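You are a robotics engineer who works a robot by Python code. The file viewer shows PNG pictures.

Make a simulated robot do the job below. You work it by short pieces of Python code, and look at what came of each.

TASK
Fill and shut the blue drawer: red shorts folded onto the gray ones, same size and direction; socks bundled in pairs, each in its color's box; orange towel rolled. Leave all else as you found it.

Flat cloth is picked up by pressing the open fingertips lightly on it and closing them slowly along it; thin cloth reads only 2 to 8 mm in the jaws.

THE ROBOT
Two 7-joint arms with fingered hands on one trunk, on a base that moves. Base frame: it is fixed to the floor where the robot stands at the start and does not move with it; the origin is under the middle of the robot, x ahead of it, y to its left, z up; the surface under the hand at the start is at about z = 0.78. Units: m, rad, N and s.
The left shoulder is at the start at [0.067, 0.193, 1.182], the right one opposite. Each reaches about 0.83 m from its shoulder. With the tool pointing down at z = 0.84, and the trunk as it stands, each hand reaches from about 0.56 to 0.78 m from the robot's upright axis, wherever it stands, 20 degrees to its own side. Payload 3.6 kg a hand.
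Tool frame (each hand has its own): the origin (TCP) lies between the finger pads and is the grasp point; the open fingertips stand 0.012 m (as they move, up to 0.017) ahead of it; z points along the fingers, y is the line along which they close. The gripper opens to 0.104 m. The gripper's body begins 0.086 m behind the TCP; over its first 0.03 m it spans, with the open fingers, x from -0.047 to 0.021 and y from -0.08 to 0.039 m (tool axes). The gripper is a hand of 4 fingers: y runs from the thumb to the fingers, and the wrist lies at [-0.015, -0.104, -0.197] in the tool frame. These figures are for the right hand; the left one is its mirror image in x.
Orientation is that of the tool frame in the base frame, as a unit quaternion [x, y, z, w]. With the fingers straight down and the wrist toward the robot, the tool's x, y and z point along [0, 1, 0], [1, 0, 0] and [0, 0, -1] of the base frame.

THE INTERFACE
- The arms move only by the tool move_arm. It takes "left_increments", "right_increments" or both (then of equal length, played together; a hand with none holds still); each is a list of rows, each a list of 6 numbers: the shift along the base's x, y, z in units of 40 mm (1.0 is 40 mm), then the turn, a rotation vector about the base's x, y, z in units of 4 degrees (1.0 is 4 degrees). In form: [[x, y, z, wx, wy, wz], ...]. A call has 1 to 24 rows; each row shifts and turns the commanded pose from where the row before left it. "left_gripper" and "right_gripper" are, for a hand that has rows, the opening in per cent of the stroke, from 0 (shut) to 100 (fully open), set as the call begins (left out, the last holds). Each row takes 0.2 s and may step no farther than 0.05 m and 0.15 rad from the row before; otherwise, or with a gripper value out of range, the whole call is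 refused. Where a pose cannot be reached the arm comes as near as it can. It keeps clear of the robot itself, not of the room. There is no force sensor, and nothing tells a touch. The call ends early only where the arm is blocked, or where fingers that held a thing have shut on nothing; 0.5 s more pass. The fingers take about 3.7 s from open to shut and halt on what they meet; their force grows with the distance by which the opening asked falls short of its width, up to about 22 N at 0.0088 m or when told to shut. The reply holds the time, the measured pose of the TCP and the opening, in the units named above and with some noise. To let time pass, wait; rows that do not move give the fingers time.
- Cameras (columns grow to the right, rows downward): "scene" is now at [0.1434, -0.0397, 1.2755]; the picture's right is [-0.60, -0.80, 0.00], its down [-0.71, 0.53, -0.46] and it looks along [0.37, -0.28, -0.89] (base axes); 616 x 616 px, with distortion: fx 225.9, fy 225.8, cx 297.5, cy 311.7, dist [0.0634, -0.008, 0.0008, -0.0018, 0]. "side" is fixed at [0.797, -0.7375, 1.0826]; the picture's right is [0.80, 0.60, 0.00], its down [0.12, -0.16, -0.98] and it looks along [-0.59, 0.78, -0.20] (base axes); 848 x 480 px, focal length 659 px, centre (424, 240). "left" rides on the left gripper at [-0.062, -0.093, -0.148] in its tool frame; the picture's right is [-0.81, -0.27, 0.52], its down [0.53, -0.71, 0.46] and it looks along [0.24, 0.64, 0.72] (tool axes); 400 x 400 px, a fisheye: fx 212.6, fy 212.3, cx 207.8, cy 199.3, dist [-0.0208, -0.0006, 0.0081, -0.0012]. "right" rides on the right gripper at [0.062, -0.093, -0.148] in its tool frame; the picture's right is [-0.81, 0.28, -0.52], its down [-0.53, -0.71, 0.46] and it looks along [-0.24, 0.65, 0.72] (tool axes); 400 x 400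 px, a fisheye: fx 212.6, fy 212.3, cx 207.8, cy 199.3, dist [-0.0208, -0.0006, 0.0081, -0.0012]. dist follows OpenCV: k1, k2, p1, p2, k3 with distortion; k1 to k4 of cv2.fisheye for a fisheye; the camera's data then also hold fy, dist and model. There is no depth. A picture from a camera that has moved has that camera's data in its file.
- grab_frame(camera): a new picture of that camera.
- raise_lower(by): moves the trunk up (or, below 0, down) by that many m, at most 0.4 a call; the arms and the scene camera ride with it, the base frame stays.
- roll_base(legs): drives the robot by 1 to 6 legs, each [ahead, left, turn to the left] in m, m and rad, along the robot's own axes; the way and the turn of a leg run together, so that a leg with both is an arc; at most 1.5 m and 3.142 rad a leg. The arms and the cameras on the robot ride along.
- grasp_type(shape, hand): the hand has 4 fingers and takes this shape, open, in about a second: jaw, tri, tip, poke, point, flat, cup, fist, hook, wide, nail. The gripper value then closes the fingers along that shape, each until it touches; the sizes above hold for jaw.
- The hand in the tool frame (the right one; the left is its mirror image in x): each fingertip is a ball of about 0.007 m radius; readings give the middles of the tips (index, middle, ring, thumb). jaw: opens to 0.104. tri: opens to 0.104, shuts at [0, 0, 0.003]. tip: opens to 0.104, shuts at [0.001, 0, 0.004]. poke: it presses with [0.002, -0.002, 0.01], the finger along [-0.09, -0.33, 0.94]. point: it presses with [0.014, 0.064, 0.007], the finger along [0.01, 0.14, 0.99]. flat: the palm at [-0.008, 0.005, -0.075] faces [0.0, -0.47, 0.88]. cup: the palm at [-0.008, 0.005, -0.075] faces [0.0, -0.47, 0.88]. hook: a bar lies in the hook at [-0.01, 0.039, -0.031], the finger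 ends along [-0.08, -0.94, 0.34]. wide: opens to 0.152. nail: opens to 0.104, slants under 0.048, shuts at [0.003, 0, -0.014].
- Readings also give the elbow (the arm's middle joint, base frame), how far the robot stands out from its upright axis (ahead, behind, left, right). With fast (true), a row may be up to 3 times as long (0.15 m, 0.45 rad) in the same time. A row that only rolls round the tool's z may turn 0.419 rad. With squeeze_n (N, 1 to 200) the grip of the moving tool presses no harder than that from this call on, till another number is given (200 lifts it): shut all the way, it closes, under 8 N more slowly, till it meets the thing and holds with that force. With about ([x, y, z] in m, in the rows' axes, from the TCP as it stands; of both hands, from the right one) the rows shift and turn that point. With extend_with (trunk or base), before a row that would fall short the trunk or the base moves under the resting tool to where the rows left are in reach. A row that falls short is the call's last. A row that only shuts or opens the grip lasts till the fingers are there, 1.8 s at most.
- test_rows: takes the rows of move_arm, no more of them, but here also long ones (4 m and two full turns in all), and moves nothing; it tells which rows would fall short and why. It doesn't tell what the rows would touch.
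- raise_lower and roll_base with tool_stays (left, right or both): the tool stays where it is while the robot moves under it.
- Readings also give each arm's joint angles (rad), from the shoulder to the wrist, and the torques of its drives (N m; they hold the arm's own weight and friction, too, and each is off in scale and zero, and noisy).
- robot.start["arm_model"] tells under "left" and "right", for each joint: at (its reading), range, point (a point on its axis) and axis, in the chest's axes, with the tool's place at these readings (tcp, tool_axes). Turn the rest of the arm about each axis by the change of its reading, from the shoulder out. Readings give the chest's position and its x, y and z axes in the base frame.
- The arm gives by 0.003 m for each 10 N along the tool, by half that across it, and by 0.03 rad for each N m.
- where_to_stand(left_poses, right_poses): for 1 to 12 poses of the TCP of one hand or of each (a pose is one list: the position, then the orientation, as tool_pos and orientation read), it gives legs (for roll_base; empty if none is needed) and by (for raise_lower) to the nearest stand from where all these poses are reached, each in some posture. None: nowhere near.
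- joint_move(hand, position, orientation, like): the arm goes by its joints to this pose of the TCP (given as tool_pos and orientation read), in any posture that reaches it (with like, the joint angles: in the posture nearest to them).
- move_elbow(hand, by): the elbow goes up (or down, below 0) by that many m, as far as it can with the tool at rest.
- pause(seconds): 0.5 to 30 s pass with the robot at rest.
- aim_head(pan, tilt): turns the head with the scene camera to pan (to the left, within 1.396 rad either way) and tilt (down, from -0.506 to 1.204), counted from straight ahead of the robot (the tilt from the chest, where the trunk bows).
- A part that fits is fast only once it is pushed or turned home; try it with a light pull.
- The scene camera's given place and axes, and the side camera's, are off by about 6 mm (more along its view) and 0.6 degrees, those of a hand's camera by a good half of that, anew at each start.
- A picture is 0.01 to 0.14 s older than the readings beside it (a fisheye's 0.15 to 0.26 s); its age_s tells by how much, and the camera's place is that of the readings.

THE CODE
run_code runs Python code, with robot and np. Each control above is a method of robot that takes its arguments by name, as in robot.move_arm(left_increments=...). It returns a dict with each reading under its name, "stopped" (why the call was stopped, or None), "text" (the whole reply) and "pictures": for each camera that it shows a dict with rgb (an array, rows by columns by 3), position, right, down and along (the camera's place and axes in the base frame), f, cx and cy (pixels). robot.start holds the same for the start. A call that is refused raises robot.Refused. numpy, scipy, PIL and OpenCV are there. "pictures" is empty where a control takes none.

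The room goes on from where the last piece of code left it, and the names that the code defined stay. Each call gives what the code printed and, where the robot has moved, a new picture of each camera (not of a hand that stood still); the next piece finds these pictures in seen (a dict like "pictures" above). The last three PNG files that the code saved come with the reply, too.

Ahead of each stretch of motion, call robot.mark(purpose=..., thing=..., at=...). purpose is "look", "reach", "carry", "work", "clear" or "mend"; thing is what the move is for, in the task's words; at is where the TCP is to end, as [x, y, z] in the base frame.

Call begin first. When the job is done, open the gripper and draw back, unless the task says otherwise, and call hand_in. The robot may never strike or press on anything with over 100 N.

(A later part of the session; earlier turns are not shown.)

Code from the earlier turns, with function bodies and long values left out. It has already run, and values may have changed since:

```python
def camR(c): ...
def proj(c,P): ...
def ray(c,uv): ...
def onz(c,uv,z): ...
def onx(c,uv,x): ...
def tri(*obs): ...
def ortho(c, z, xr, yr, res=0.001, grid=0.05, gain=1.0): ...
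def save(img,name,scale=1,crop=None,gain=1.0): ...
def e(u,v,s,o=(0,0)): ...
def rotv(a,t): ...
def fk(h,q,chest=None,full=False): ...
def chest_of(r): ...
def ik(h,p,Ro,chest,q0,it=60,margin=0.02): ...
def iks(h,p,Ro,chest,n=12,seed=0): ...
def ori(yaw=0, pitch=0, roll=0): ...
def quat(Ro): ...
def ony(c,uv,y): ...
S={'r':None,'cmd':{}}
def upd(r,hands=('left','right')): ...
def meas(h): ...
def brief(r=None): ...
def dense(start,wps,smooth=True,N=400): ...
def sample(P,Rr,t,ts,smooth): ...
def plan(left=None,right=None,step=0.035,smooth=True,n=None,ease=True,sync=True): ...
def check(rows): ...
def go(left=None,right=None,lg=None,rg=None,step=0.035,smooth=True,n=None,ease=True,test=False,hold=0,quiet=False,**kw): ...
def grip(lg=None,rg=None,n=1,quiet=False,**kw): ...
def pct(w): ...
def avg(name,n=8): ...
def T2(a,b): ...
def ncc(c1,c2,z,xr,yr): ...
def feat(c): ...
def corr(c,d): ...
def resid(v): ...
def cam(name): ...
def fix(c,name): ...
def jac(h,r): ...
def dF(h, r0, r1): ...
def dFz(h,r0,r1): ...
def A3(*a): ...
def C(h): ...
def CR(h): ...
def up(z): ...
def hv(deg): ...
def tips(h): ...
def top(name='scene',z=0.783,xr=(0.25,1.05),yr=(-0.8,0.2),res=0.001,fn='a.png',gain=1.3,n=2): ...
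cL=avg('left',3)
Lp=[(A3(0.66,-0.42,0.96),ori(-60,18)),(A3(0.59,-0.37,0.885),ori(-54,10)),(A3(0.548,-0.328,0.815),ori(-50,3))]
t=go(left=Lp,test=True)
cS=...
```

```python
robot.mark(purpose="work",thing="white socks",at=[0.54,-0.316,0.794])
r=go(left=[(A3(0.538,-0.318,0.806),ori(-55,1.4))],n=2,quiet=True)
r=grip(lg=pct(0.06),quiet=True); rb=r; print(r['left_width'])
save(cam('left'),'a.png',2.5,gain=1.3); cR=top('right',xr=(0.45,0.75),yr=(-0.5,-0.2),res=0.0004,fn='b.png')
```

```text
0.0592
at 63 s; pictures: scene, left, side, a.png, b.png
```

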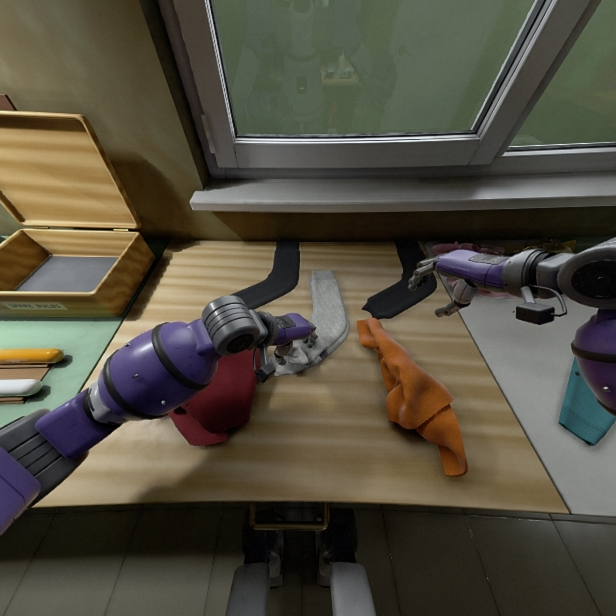

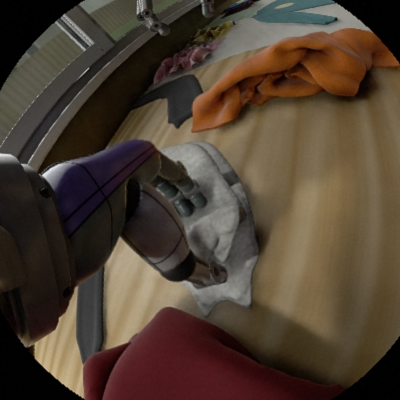

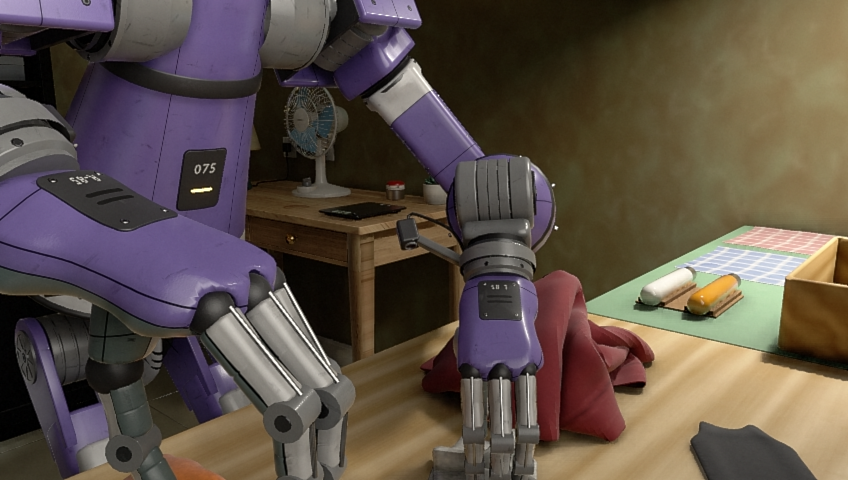

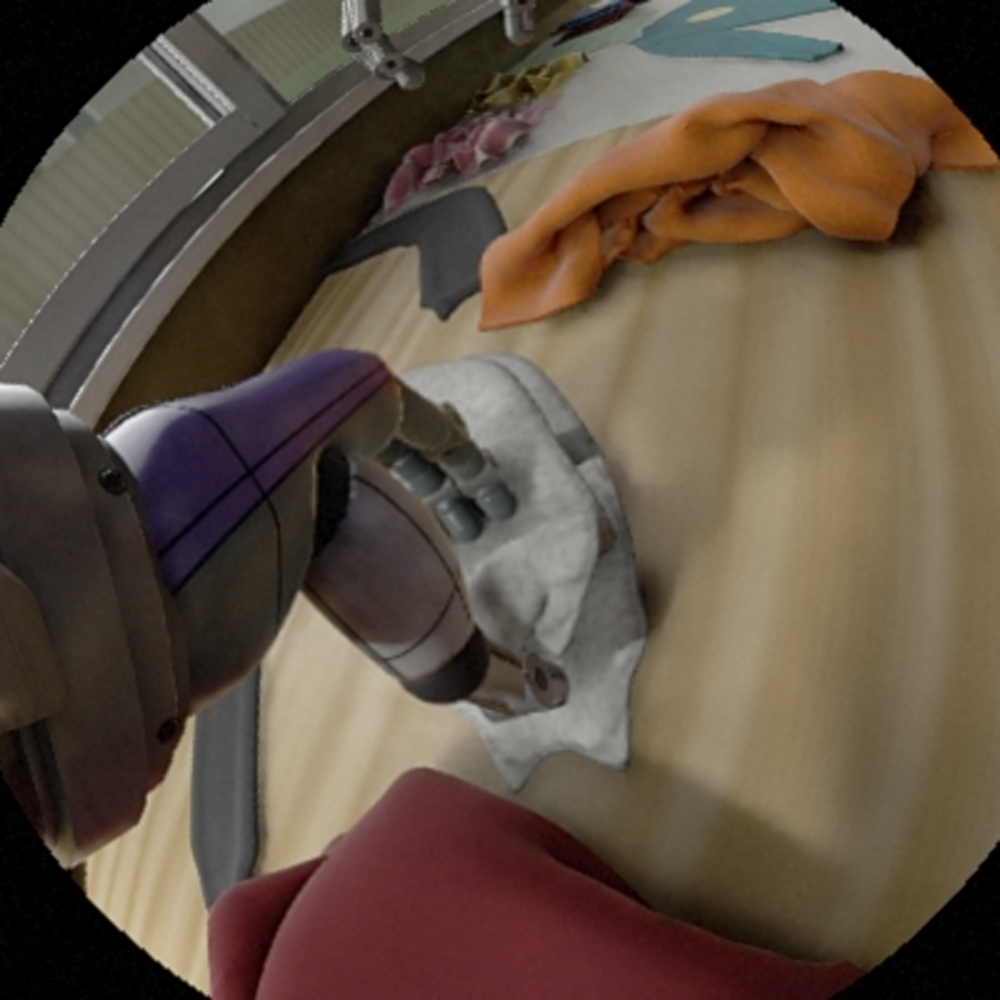

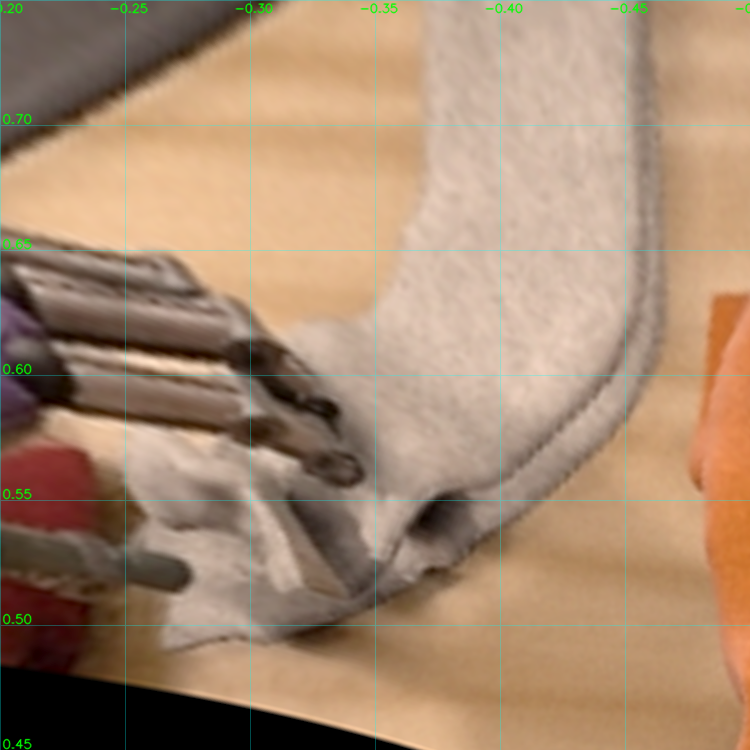

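```python
r=go(left=[(A3(0.537,-0.316,0.7935),ori(-55,4))],n=2,quiet=True); print(dFz('left',rb,r),meas('left')[0])
r=grip(lg=0,quiet=True); print(r['left_width'],r['left_fingertips'])
p0=C('left'); f=hv(-52)
Lp=[(p0+0.006*f+up(0.025),ori(-55,-5)),(p0+0.04*f+up(0.042),ori(-53,-20))]
go(left=Lp+[(p0+0.085*f+up(0.012),ori(-50,-42))],test=True)
r=go(left=Lp,step=0.02)
save(cam('left'),'a.png',2.5,gain=1.3); save(cam('right'),'b.png',6,(0,100,180,240),gain=1.2)
```

```text
4.2 [ 0.5374 -0.3169  0.7955]
0.0 [[-0.0073, 0.0044, 0.0048], [0.0107, 0.0027, 0.0044], [0.027, 0.0003, 0.0013], [0.0001, -0.0134, 0.0032]]
rows 7 every row is in reach
left fingertips at the last pose, as now bent (base frame): [[0.584, -0.388, 0.799], [0.598, -0.376, 0.801], [0.61, -0.366, 0.805], [0.582, -0.374, 0.811]]
t=68.7 stopped=None base=[0.1239, -0.3026, -0.046] chest=[0.1727, -0.3071, 1.1912]
   left [0.5617, -0.3476, 0.8354] [0.934, 0.313, -0.057, -0.165] w 0.0 q [1.23, 0.258, -0.974, 1.766, 0.745, -1.655, 0.22] tq [12.91, -1.44, 5.3, 5.47, -0.06, 0.34, 0.13]
   right [0.5805, -0.5896, 0.9294] [0.535, 0.84, 0.075, 0.047] w 0.0547 q [0.546, 0.808, 0.108, 2.168, 1.028, -1.29, -0.065] tq [8.13, 5.33, 5.6, 3.37, 0.13, 0.89, 0.01]
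at 69 s; pictures: scene, left, side, a.png, b.png
```

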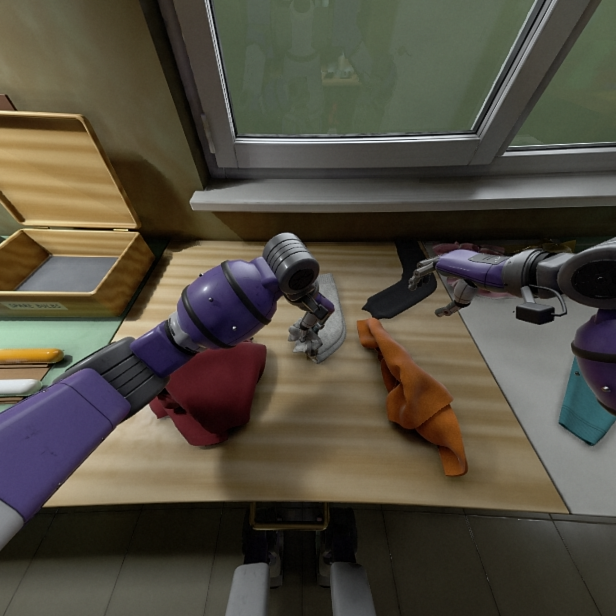

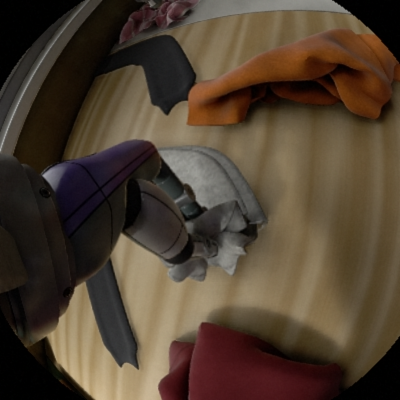

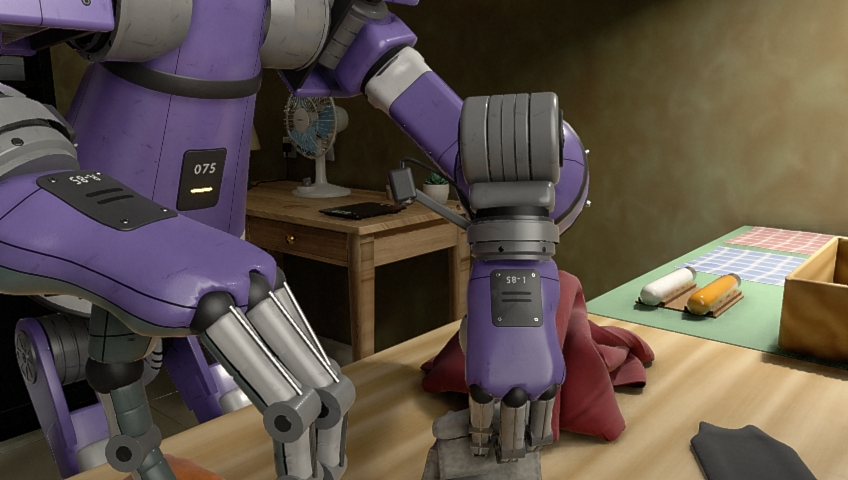

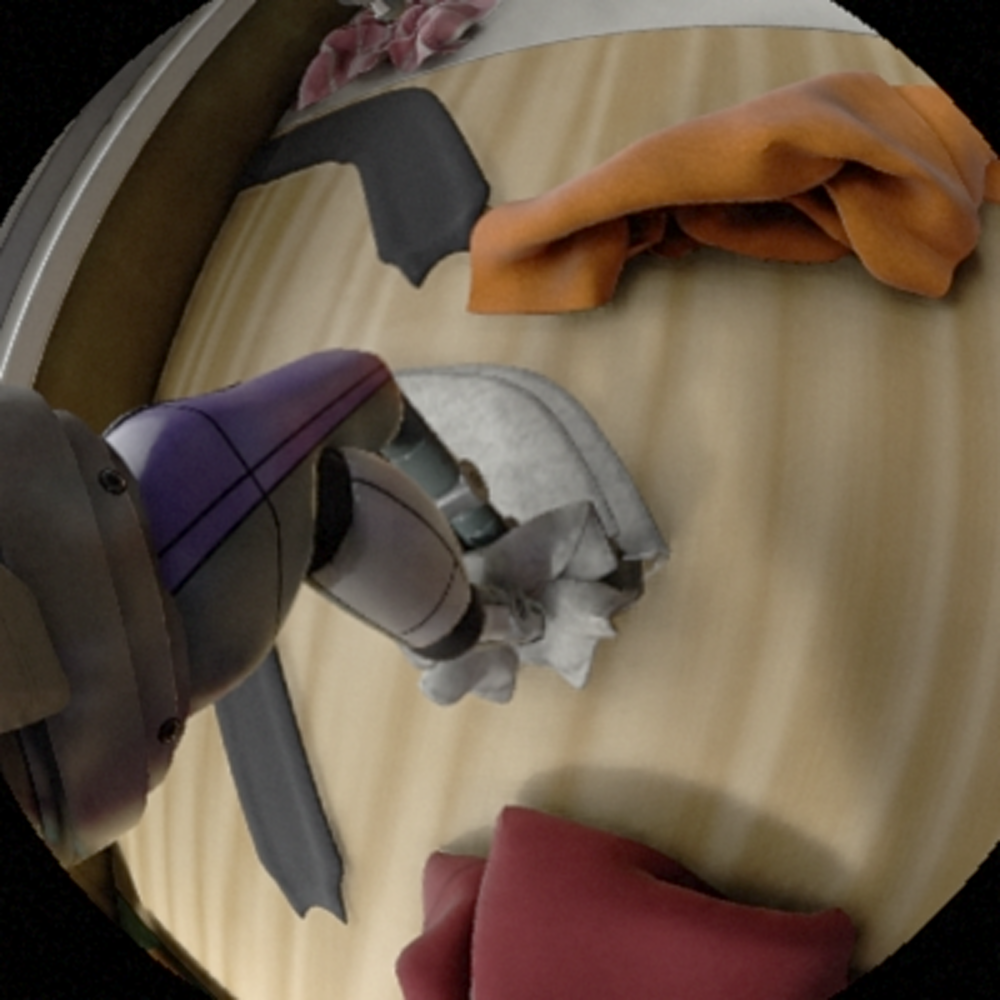

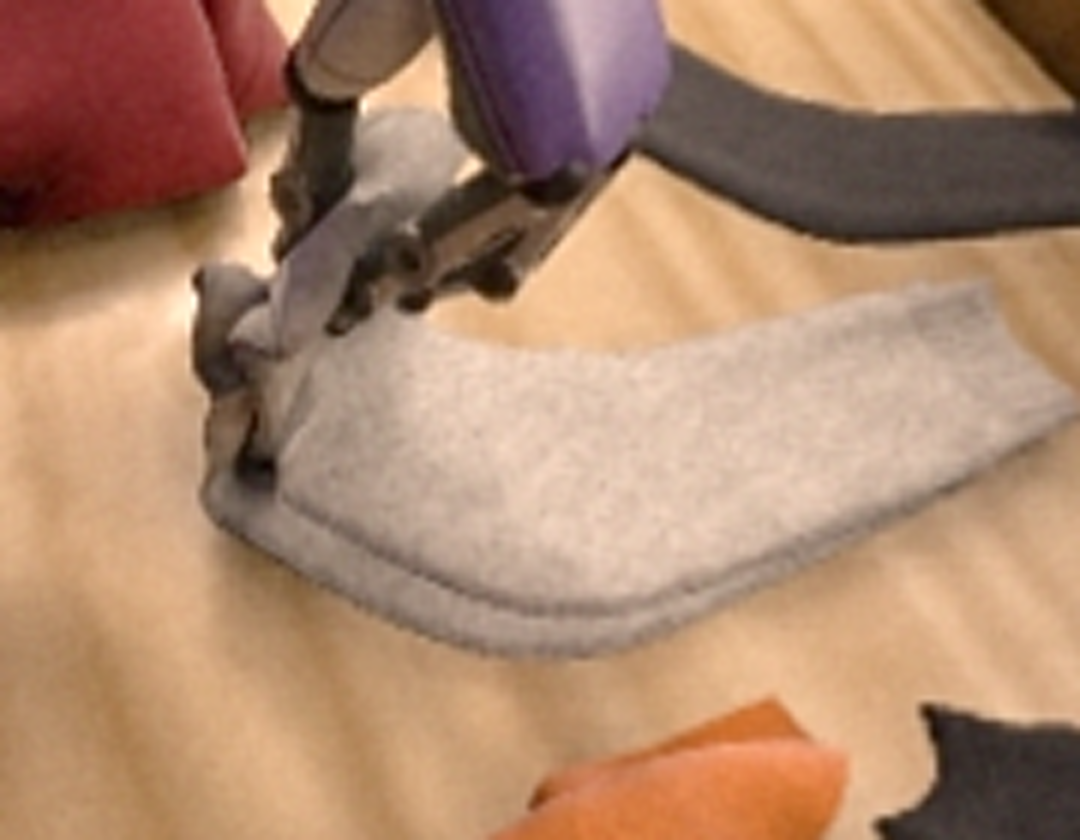

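```python
p1=p0+0.092*f+up(0.02)
r=go(left=[(p0+0.07*f+up(0.036),ori(-51,-33)),(p1,ori(-48,-42))],step=0.02,quiet=True)
zt=CR('left')[:,2]
r=go(left=[p1+up(0.008)],lg=pct(0.03),n=3,hold=1,quiet=True); print(r['left_width'])
r=go(left=[(C('left')-0.03*zt+up(0.012),ori(-48,-38)),(C('left')-0.02*zt+up(0.07),ori(-42,-15))],lg=pct(0.05),step=0.025)
save(cam('left'),'a.png',2.5,gain=1.3); save(cam('right'),'b.png',6,(0,100,180,240),gain=1.2); cS=top('scene',xr=(0.45,0.9),yr=(-0.6,-0.15),res=0.0006,fn='c.png')
```

```text
0.0301
t=73.4 stopped=None base=[0.1239, -0.3026, -0.046] chest=[0.1727, -0.3071, 1.1913]
   left [0.6026, -0.3993, 0.9066] [0.905, 0.404, -0.053, -0.118] w 0.049 q [1.672, 0.246, -1.299, 1.656, 0.993, -1.457, 0.635] tq [15.52, -1.69, 7.43, 2.9, -0.36, 0.23, 0.15]
   right [0.5805, -0.5895, 0.9293] [0.535, 0.84, 0.075, 0.047] w 0.0547 q [0.546, 0.806, 0.108, 2.166, 1.028, -1.29, -0.065] tq [8.54, 6.06, 5.14, 3.65, 0.01, 0.78, 0.07]
at 73 s; pictures: scene, left, side, a.png, b.png, c.png
```

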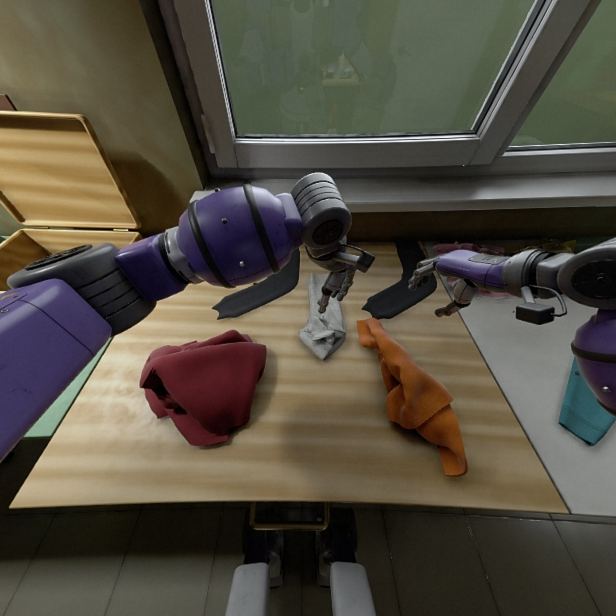

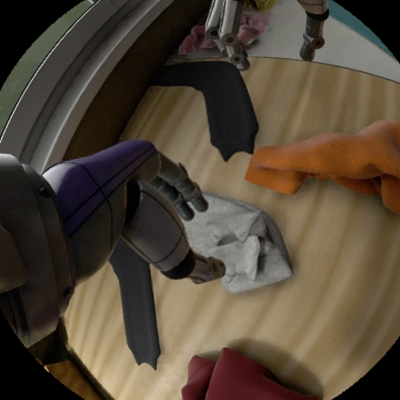

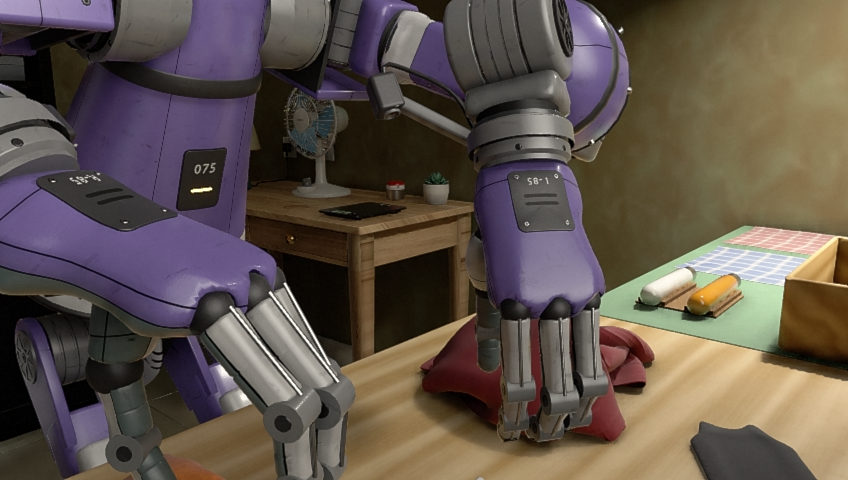

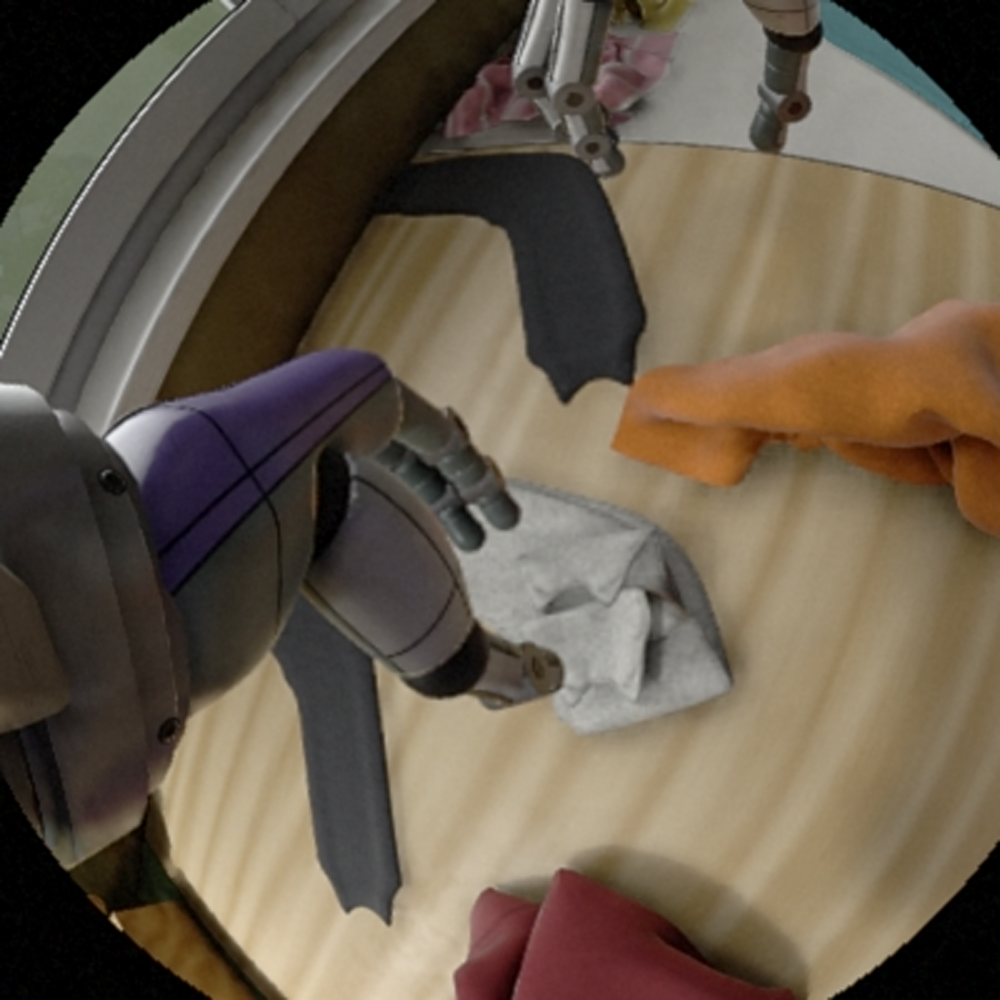

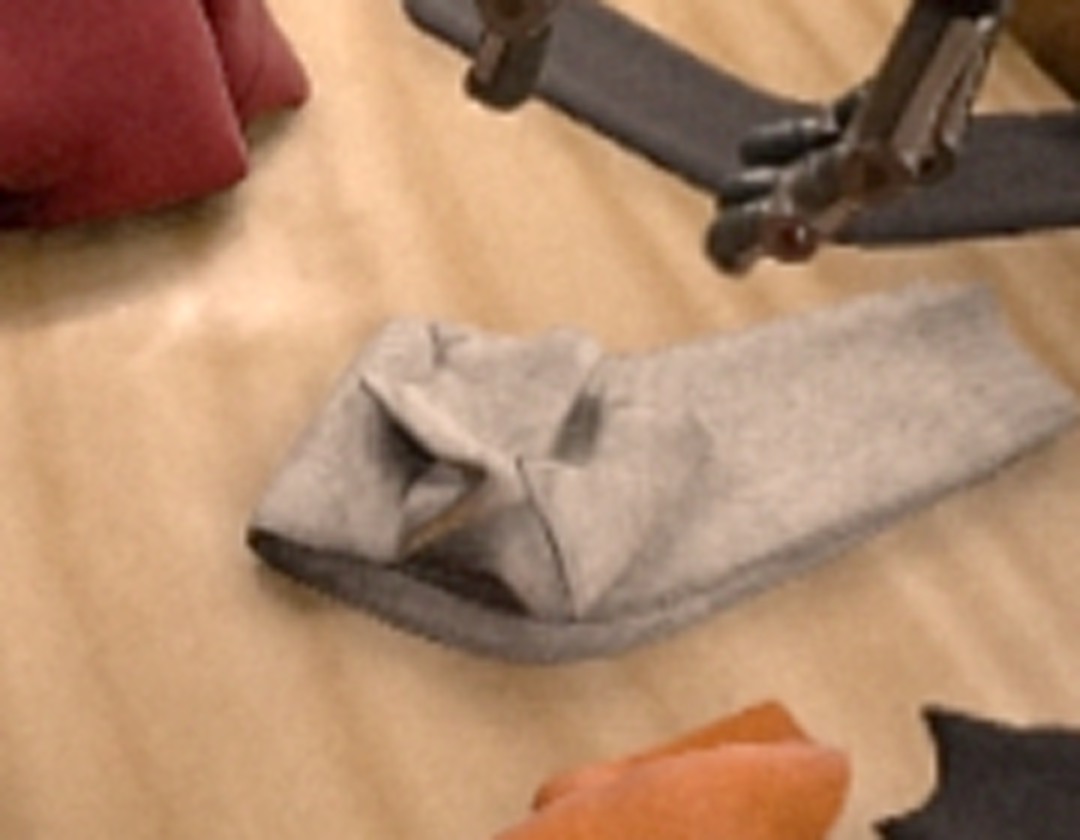

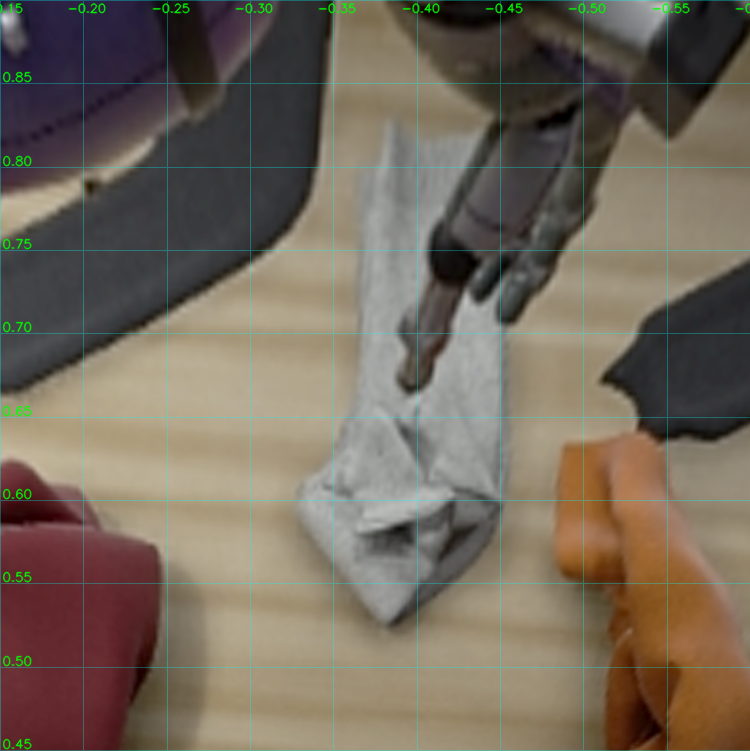

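```python
robot.mark(purpose="work",thing="white socks",at=[0.62,-0.402,0.818])
p0=A3(0.563,-0.386,0.797)
r=go(left=[(p0+up(0.05),ori(-27,8)),(p0+up(0.02),ori(-24,8))],lg=pct(0.058),step=0.03,quiet=True); rb=r
r=go(left=[p0],n=2,quiet=True); print(dFz('left',rb,r),meas('left')[0],tips('left'))
save(cam('right'),'a.png',6,(0,100,180,240),gain=1.2)
r=grip(lg=0,quiet=True); print(r['left_width'],r['left_fingertips'],dFz('left',rb,r))
save(cam('right'),'b.png',6,(0,100,180,240),gain=1.2)
Lp=[(A3(0.535,-0.385,0.815),ori(-20,6)),(A3(0.535,-0.39,0.843),ori(-14,-8)),(A3(0.58,-0.397,0.848),ori(-10,-26)),(A3(0.62,-0.402,0.82),ori(-8,-40))]
go(left=Lp,test=True)
```

```text
2.1 [ 0.5633 -0.3865  0.7979] [[ 0.5931 -0.4068  0.7991]
 [ 0.6006 -0.3912  0.7989]
 [ 0.6069 -0.3751  0.8019]
 [ 0.53   -0.3722  0.7895]]
0.0077 [[-0.0079, 0.0098, 0.0033], [0.0114, 0.0107, 0.0032], [0.028, 0.0069, 0.0011], [-0.0025, -0.0131, 0.0023]] 7.0
rows 9 every row is in reach
left fingertips at the last pose, as now bent (base frame): [[0.621, -0.415, 0.812], [0.627, -0.393, 0.812], [0.627, -0.375, 0.817], [0.607, -0.403, 0.827]]
at 79 s; pictures: scene, left, side, a.png, b.png
```

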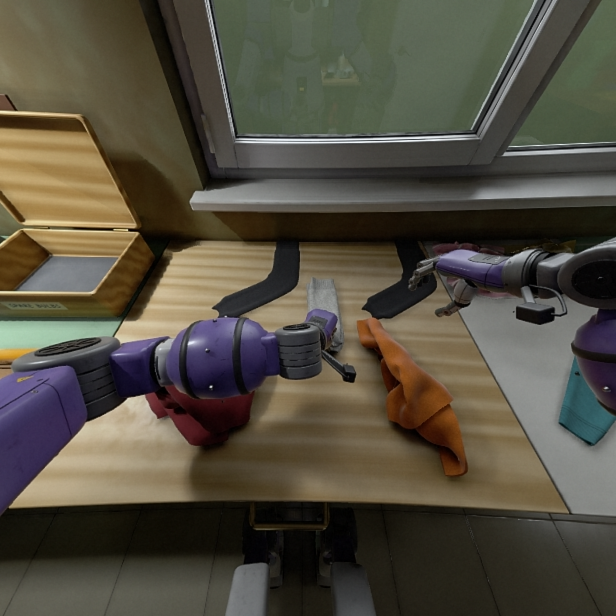

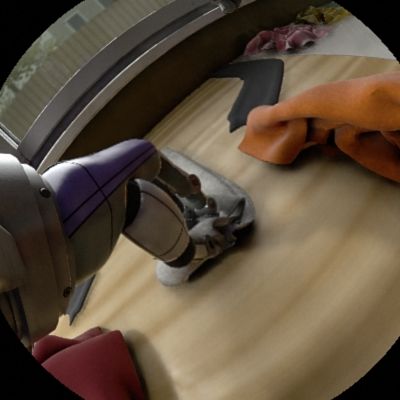

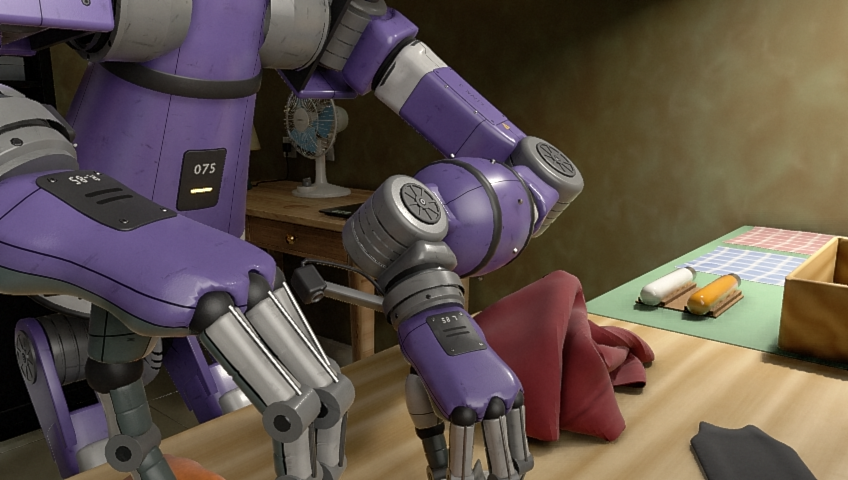

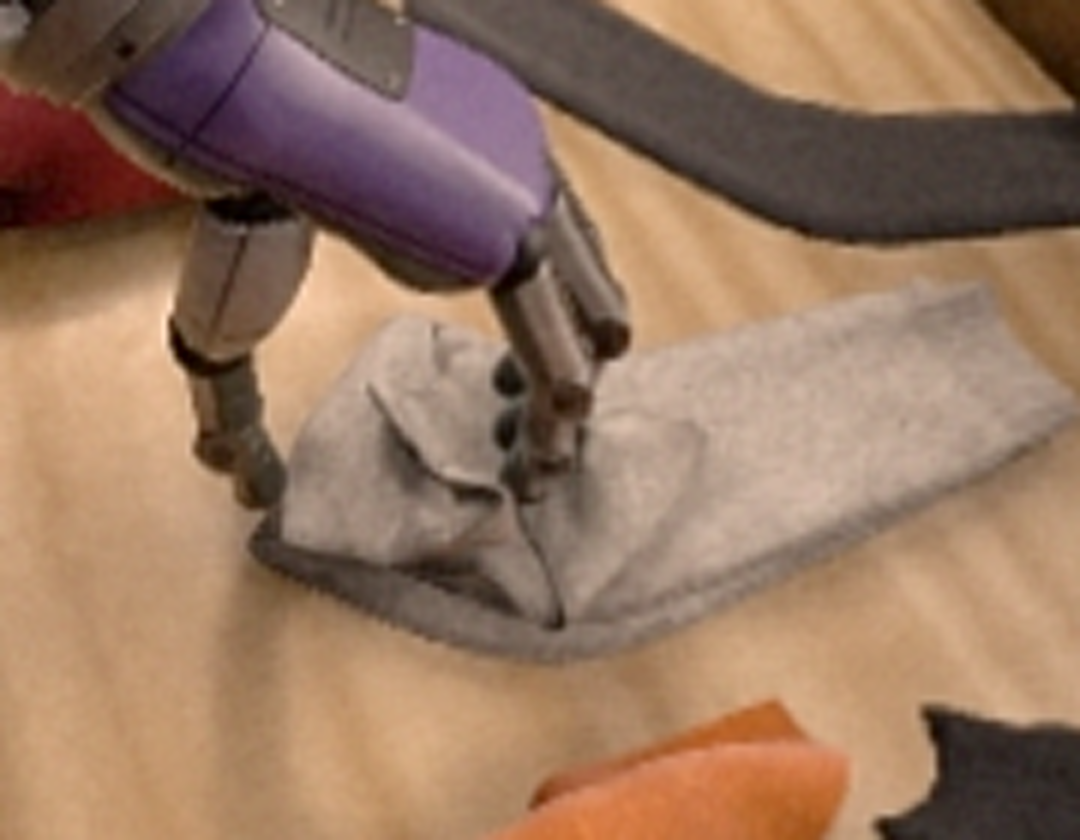

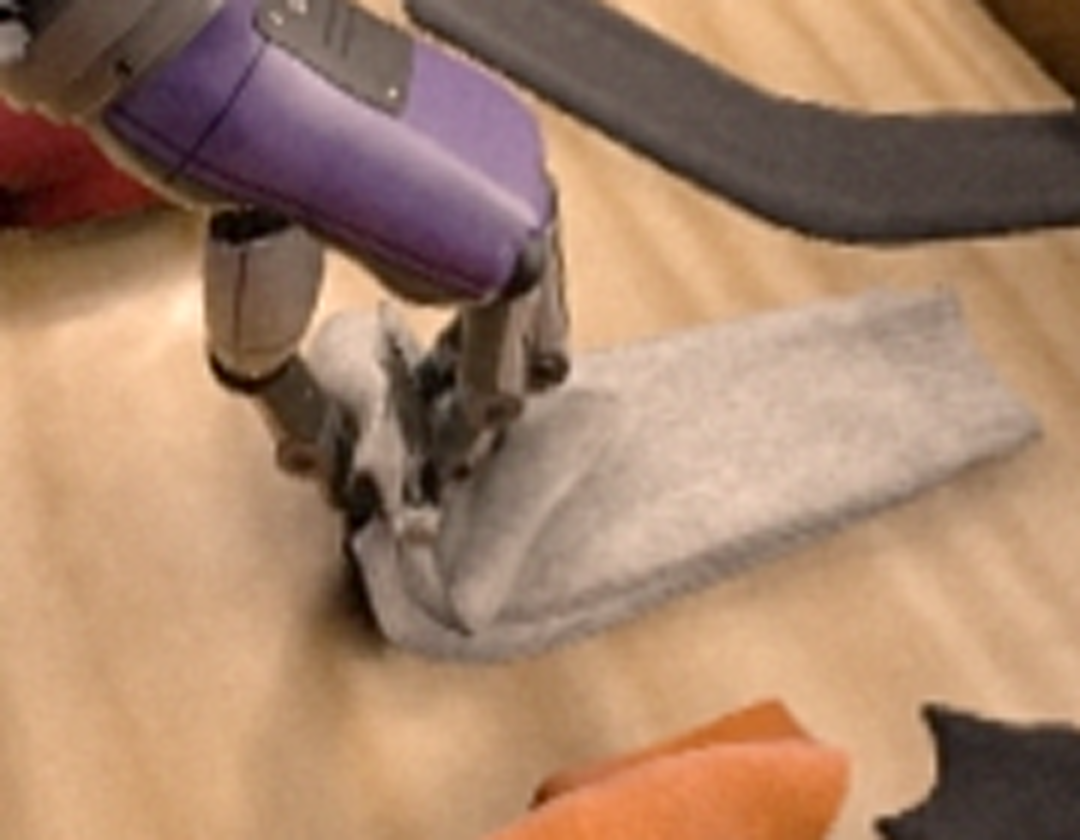

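```python
r=go(left=Lp,step=0.02,quiet=True)
save(cam('right'),'a.png',6,(0,100,180,240),gain=1.2)
p1=C('left'); zt=CR('left')[:,2]
r=go(left=[p1+up(0.008)+0.004*hv(-8)],lg=pct(0.035),n=3,hold=1,quiet=True); print(r['left_width'])
r=go(left=[(C('left')-0.025*zt+up(0.012),ori(-8,-34)),(C('left')+A3(-0.005,0,0.07),ori(-8,-8))],lg=pct(0.06),step=0.025)
save(cam('right'),'b.png',6,(0,100,180,240),gain=1.2); cL=top('left',z=0.795,xr=(0.45,0.85),yr=(-0.55,-0.2),res=0.0005,fn='c.png')
```

```text
0.0371
t=87.3 stopped=None base=[0.1239, -0.3026, -0.046] chest=[0.1727, -0.3073, 1.1913]
   left [0.6186, -0.4033, 0.8979] [0.752, 0.655, -0.046, -0.053] w 0.0582 q [1.714, 0.209, -1.429, 1.7, 0.766, -1.564, 1.335] tq [15.01, -1.54, 7.49, 2.29, -0.53, 0.04, 0.12]
   right [0.5804, -0.5896, 0.9292] [0.535, 0.84, 0.075, 0.047] w 0.0547 q [0.546, 0.806, 0.108, 2.166, 1.028, -1.29, -0.065] tq [9.0, 6.12, 5.43, 3.53, 0.05, 0.79, 0.07]
at 87 s; pictures: scene, left, side, a.png, b.png, c.png
```

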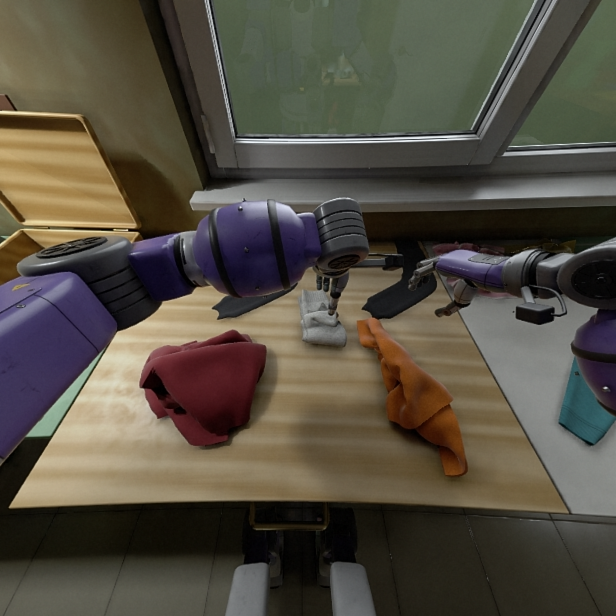

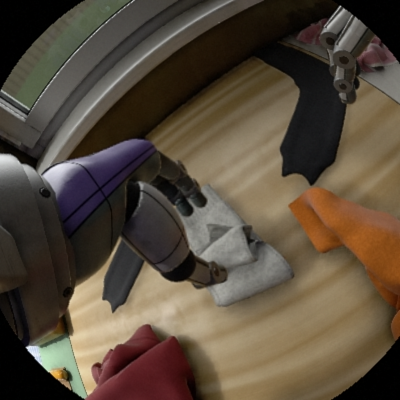

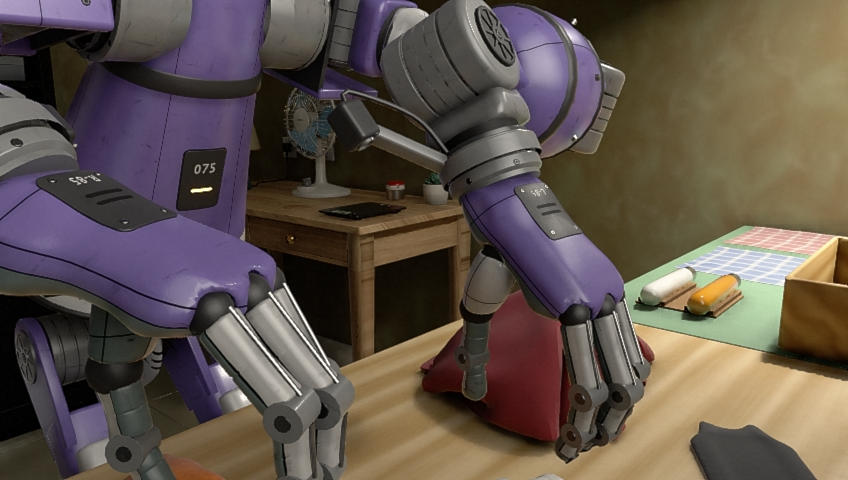

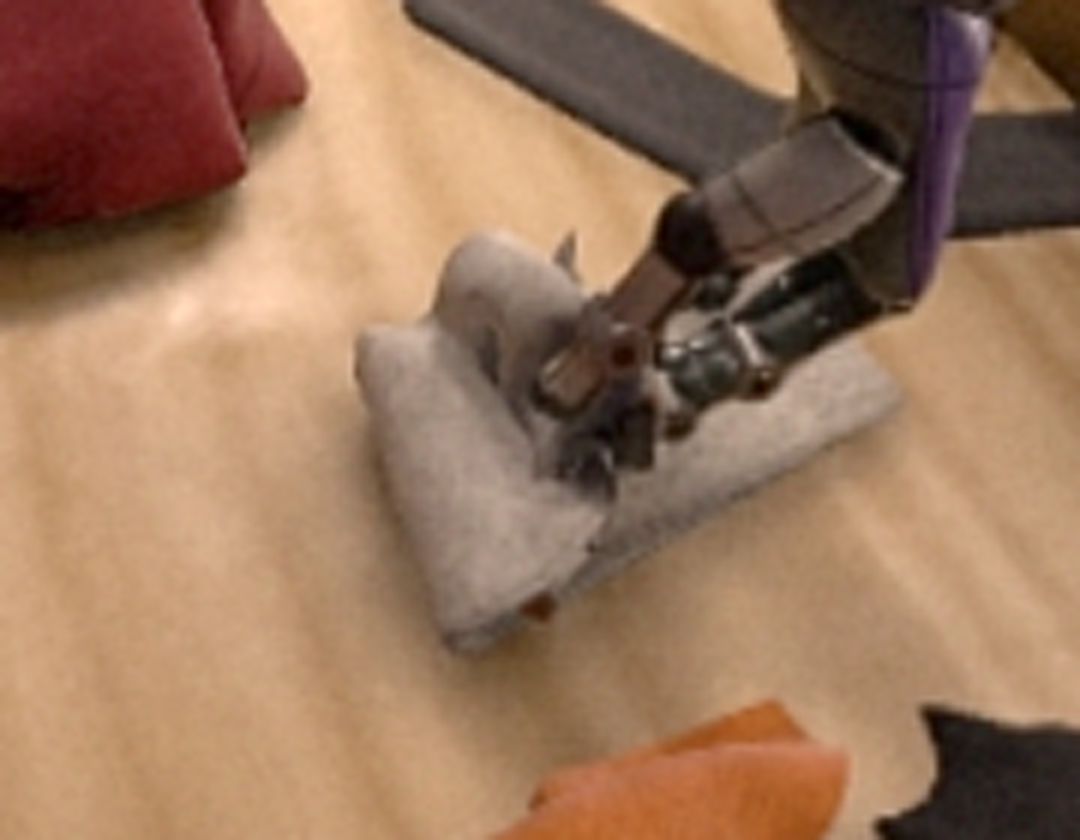

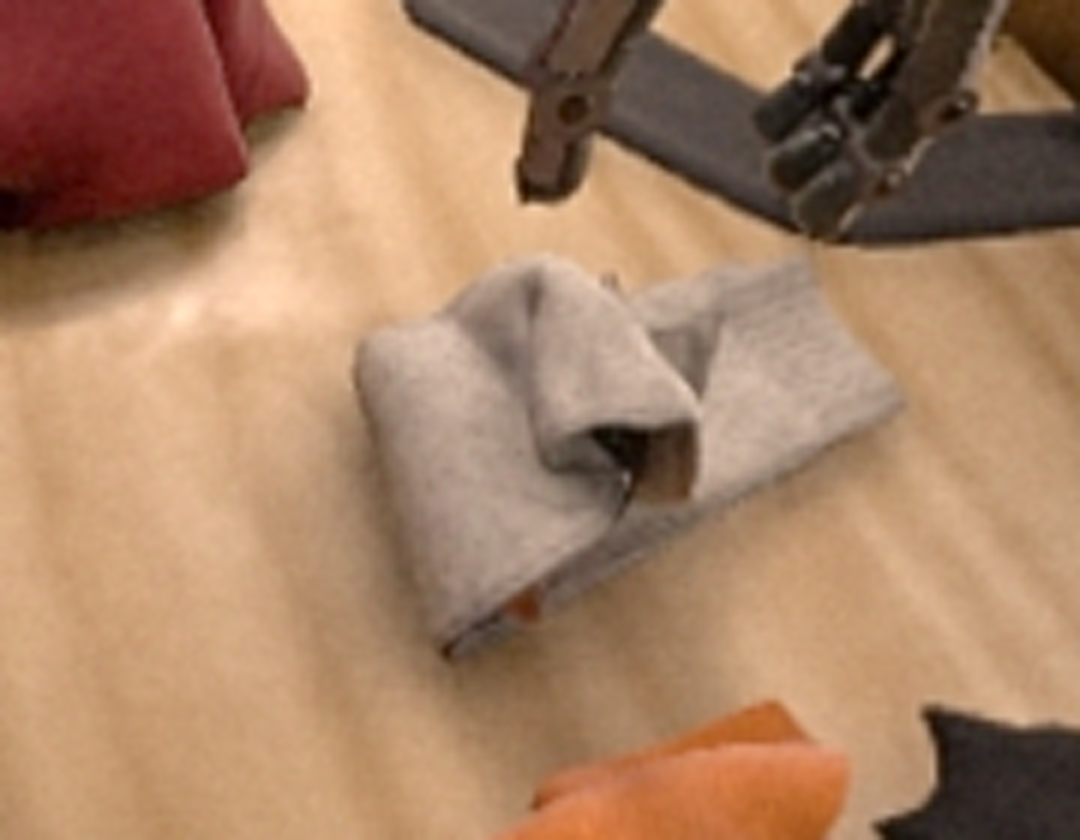

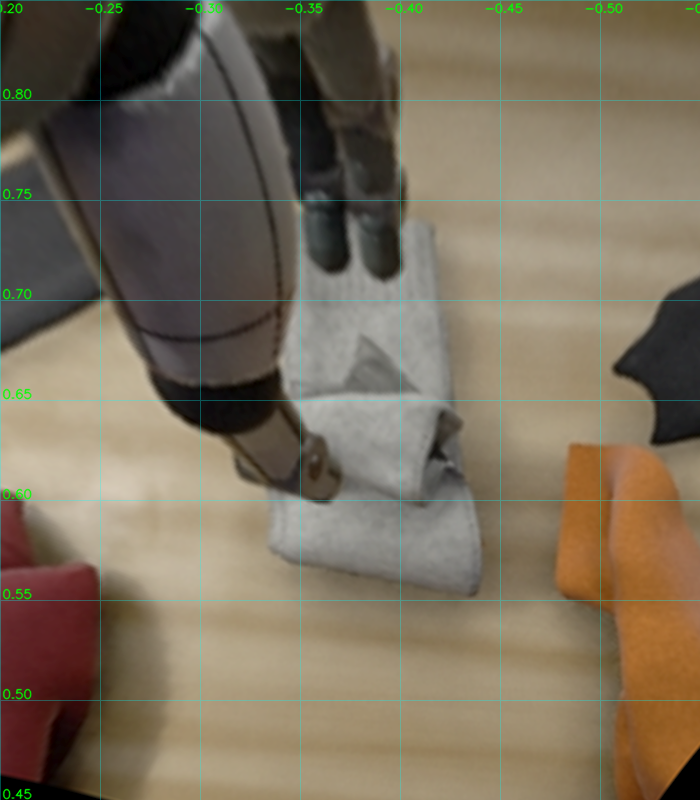

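```python
r=robot.grasp_type(shape='flat',hand='left'); S['r']=r; print(r['text'])
cS=cam('scene'); cD=cam('side'); cR=cam('right'); save(cD,'a.png',2.5,(400,180,750,480)); save(cR,'b.png',4,(0,0,250,250))
```

```text
clock: 88.2
left_tool_pos: [0.6188, -0.4034, 0.898]
left_orientation: [0.753, 0.654, -0.047, -0.054]
left_width: 0.096
left_shape: flat
left_fingertips: [[-0.0127, 0.0936, -0.0221], [0.0112, 0.1003, -0.0131], [0.0319, 0.095, -0.0205], [-0.0454, 0.0537, -0.0463]]
left_joint angles: [1.714, 0.208, -1.428, 1.696, 0.77, -1.564, 1.332]
left_joint torques: [15.43, -0.98, 7.09, 2.86, -0.74, 0.14, 0.23]
left_elbow: [0.497, -0.094, 1.086]
right_tool_pos: [0.5805, -0.5896, 0.9293]
right_orientation: [0.535, 0.84, 0.075, 0.047]
right_width: 0.0547
right_shape: jaw
right_fingertips: [[0.0056, 0.0347, 0.0031], [-0.0101, 0.0344, 0.0043], [-0.0268, 0.0361, 0.0], [-0.0002, -0.0351, 0.0033]]
right_joint angles: [0.546, 0.808, 0.108, 2.166, 1.028, -1.29, -0.065]
right_joint torques: [8.6, 5.87, 5.55, 3.43, 0.07, 0.8, 0.03]
right_elbow: [0.215, -0.73, 0.9721]
trunk travel left (down, up): [-0.415, 0.121]
robot x, y, heading: [0.1239, -0.3026, -0.046]
stands out: [0.61, 0.26, 0.28, 0.5]
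chest position: [0.1728, -0.3071, 1.1913]
chest axes: [[0.8901, -0.0434, -0.4536], [0.0486, 0.9988, 0.0], [0.4531, -0.0221, 0.8912]]
head pan, tilt: [0.0, 0.918]
at 88 s; pictures: scene, left, side, a.png, b.png
```

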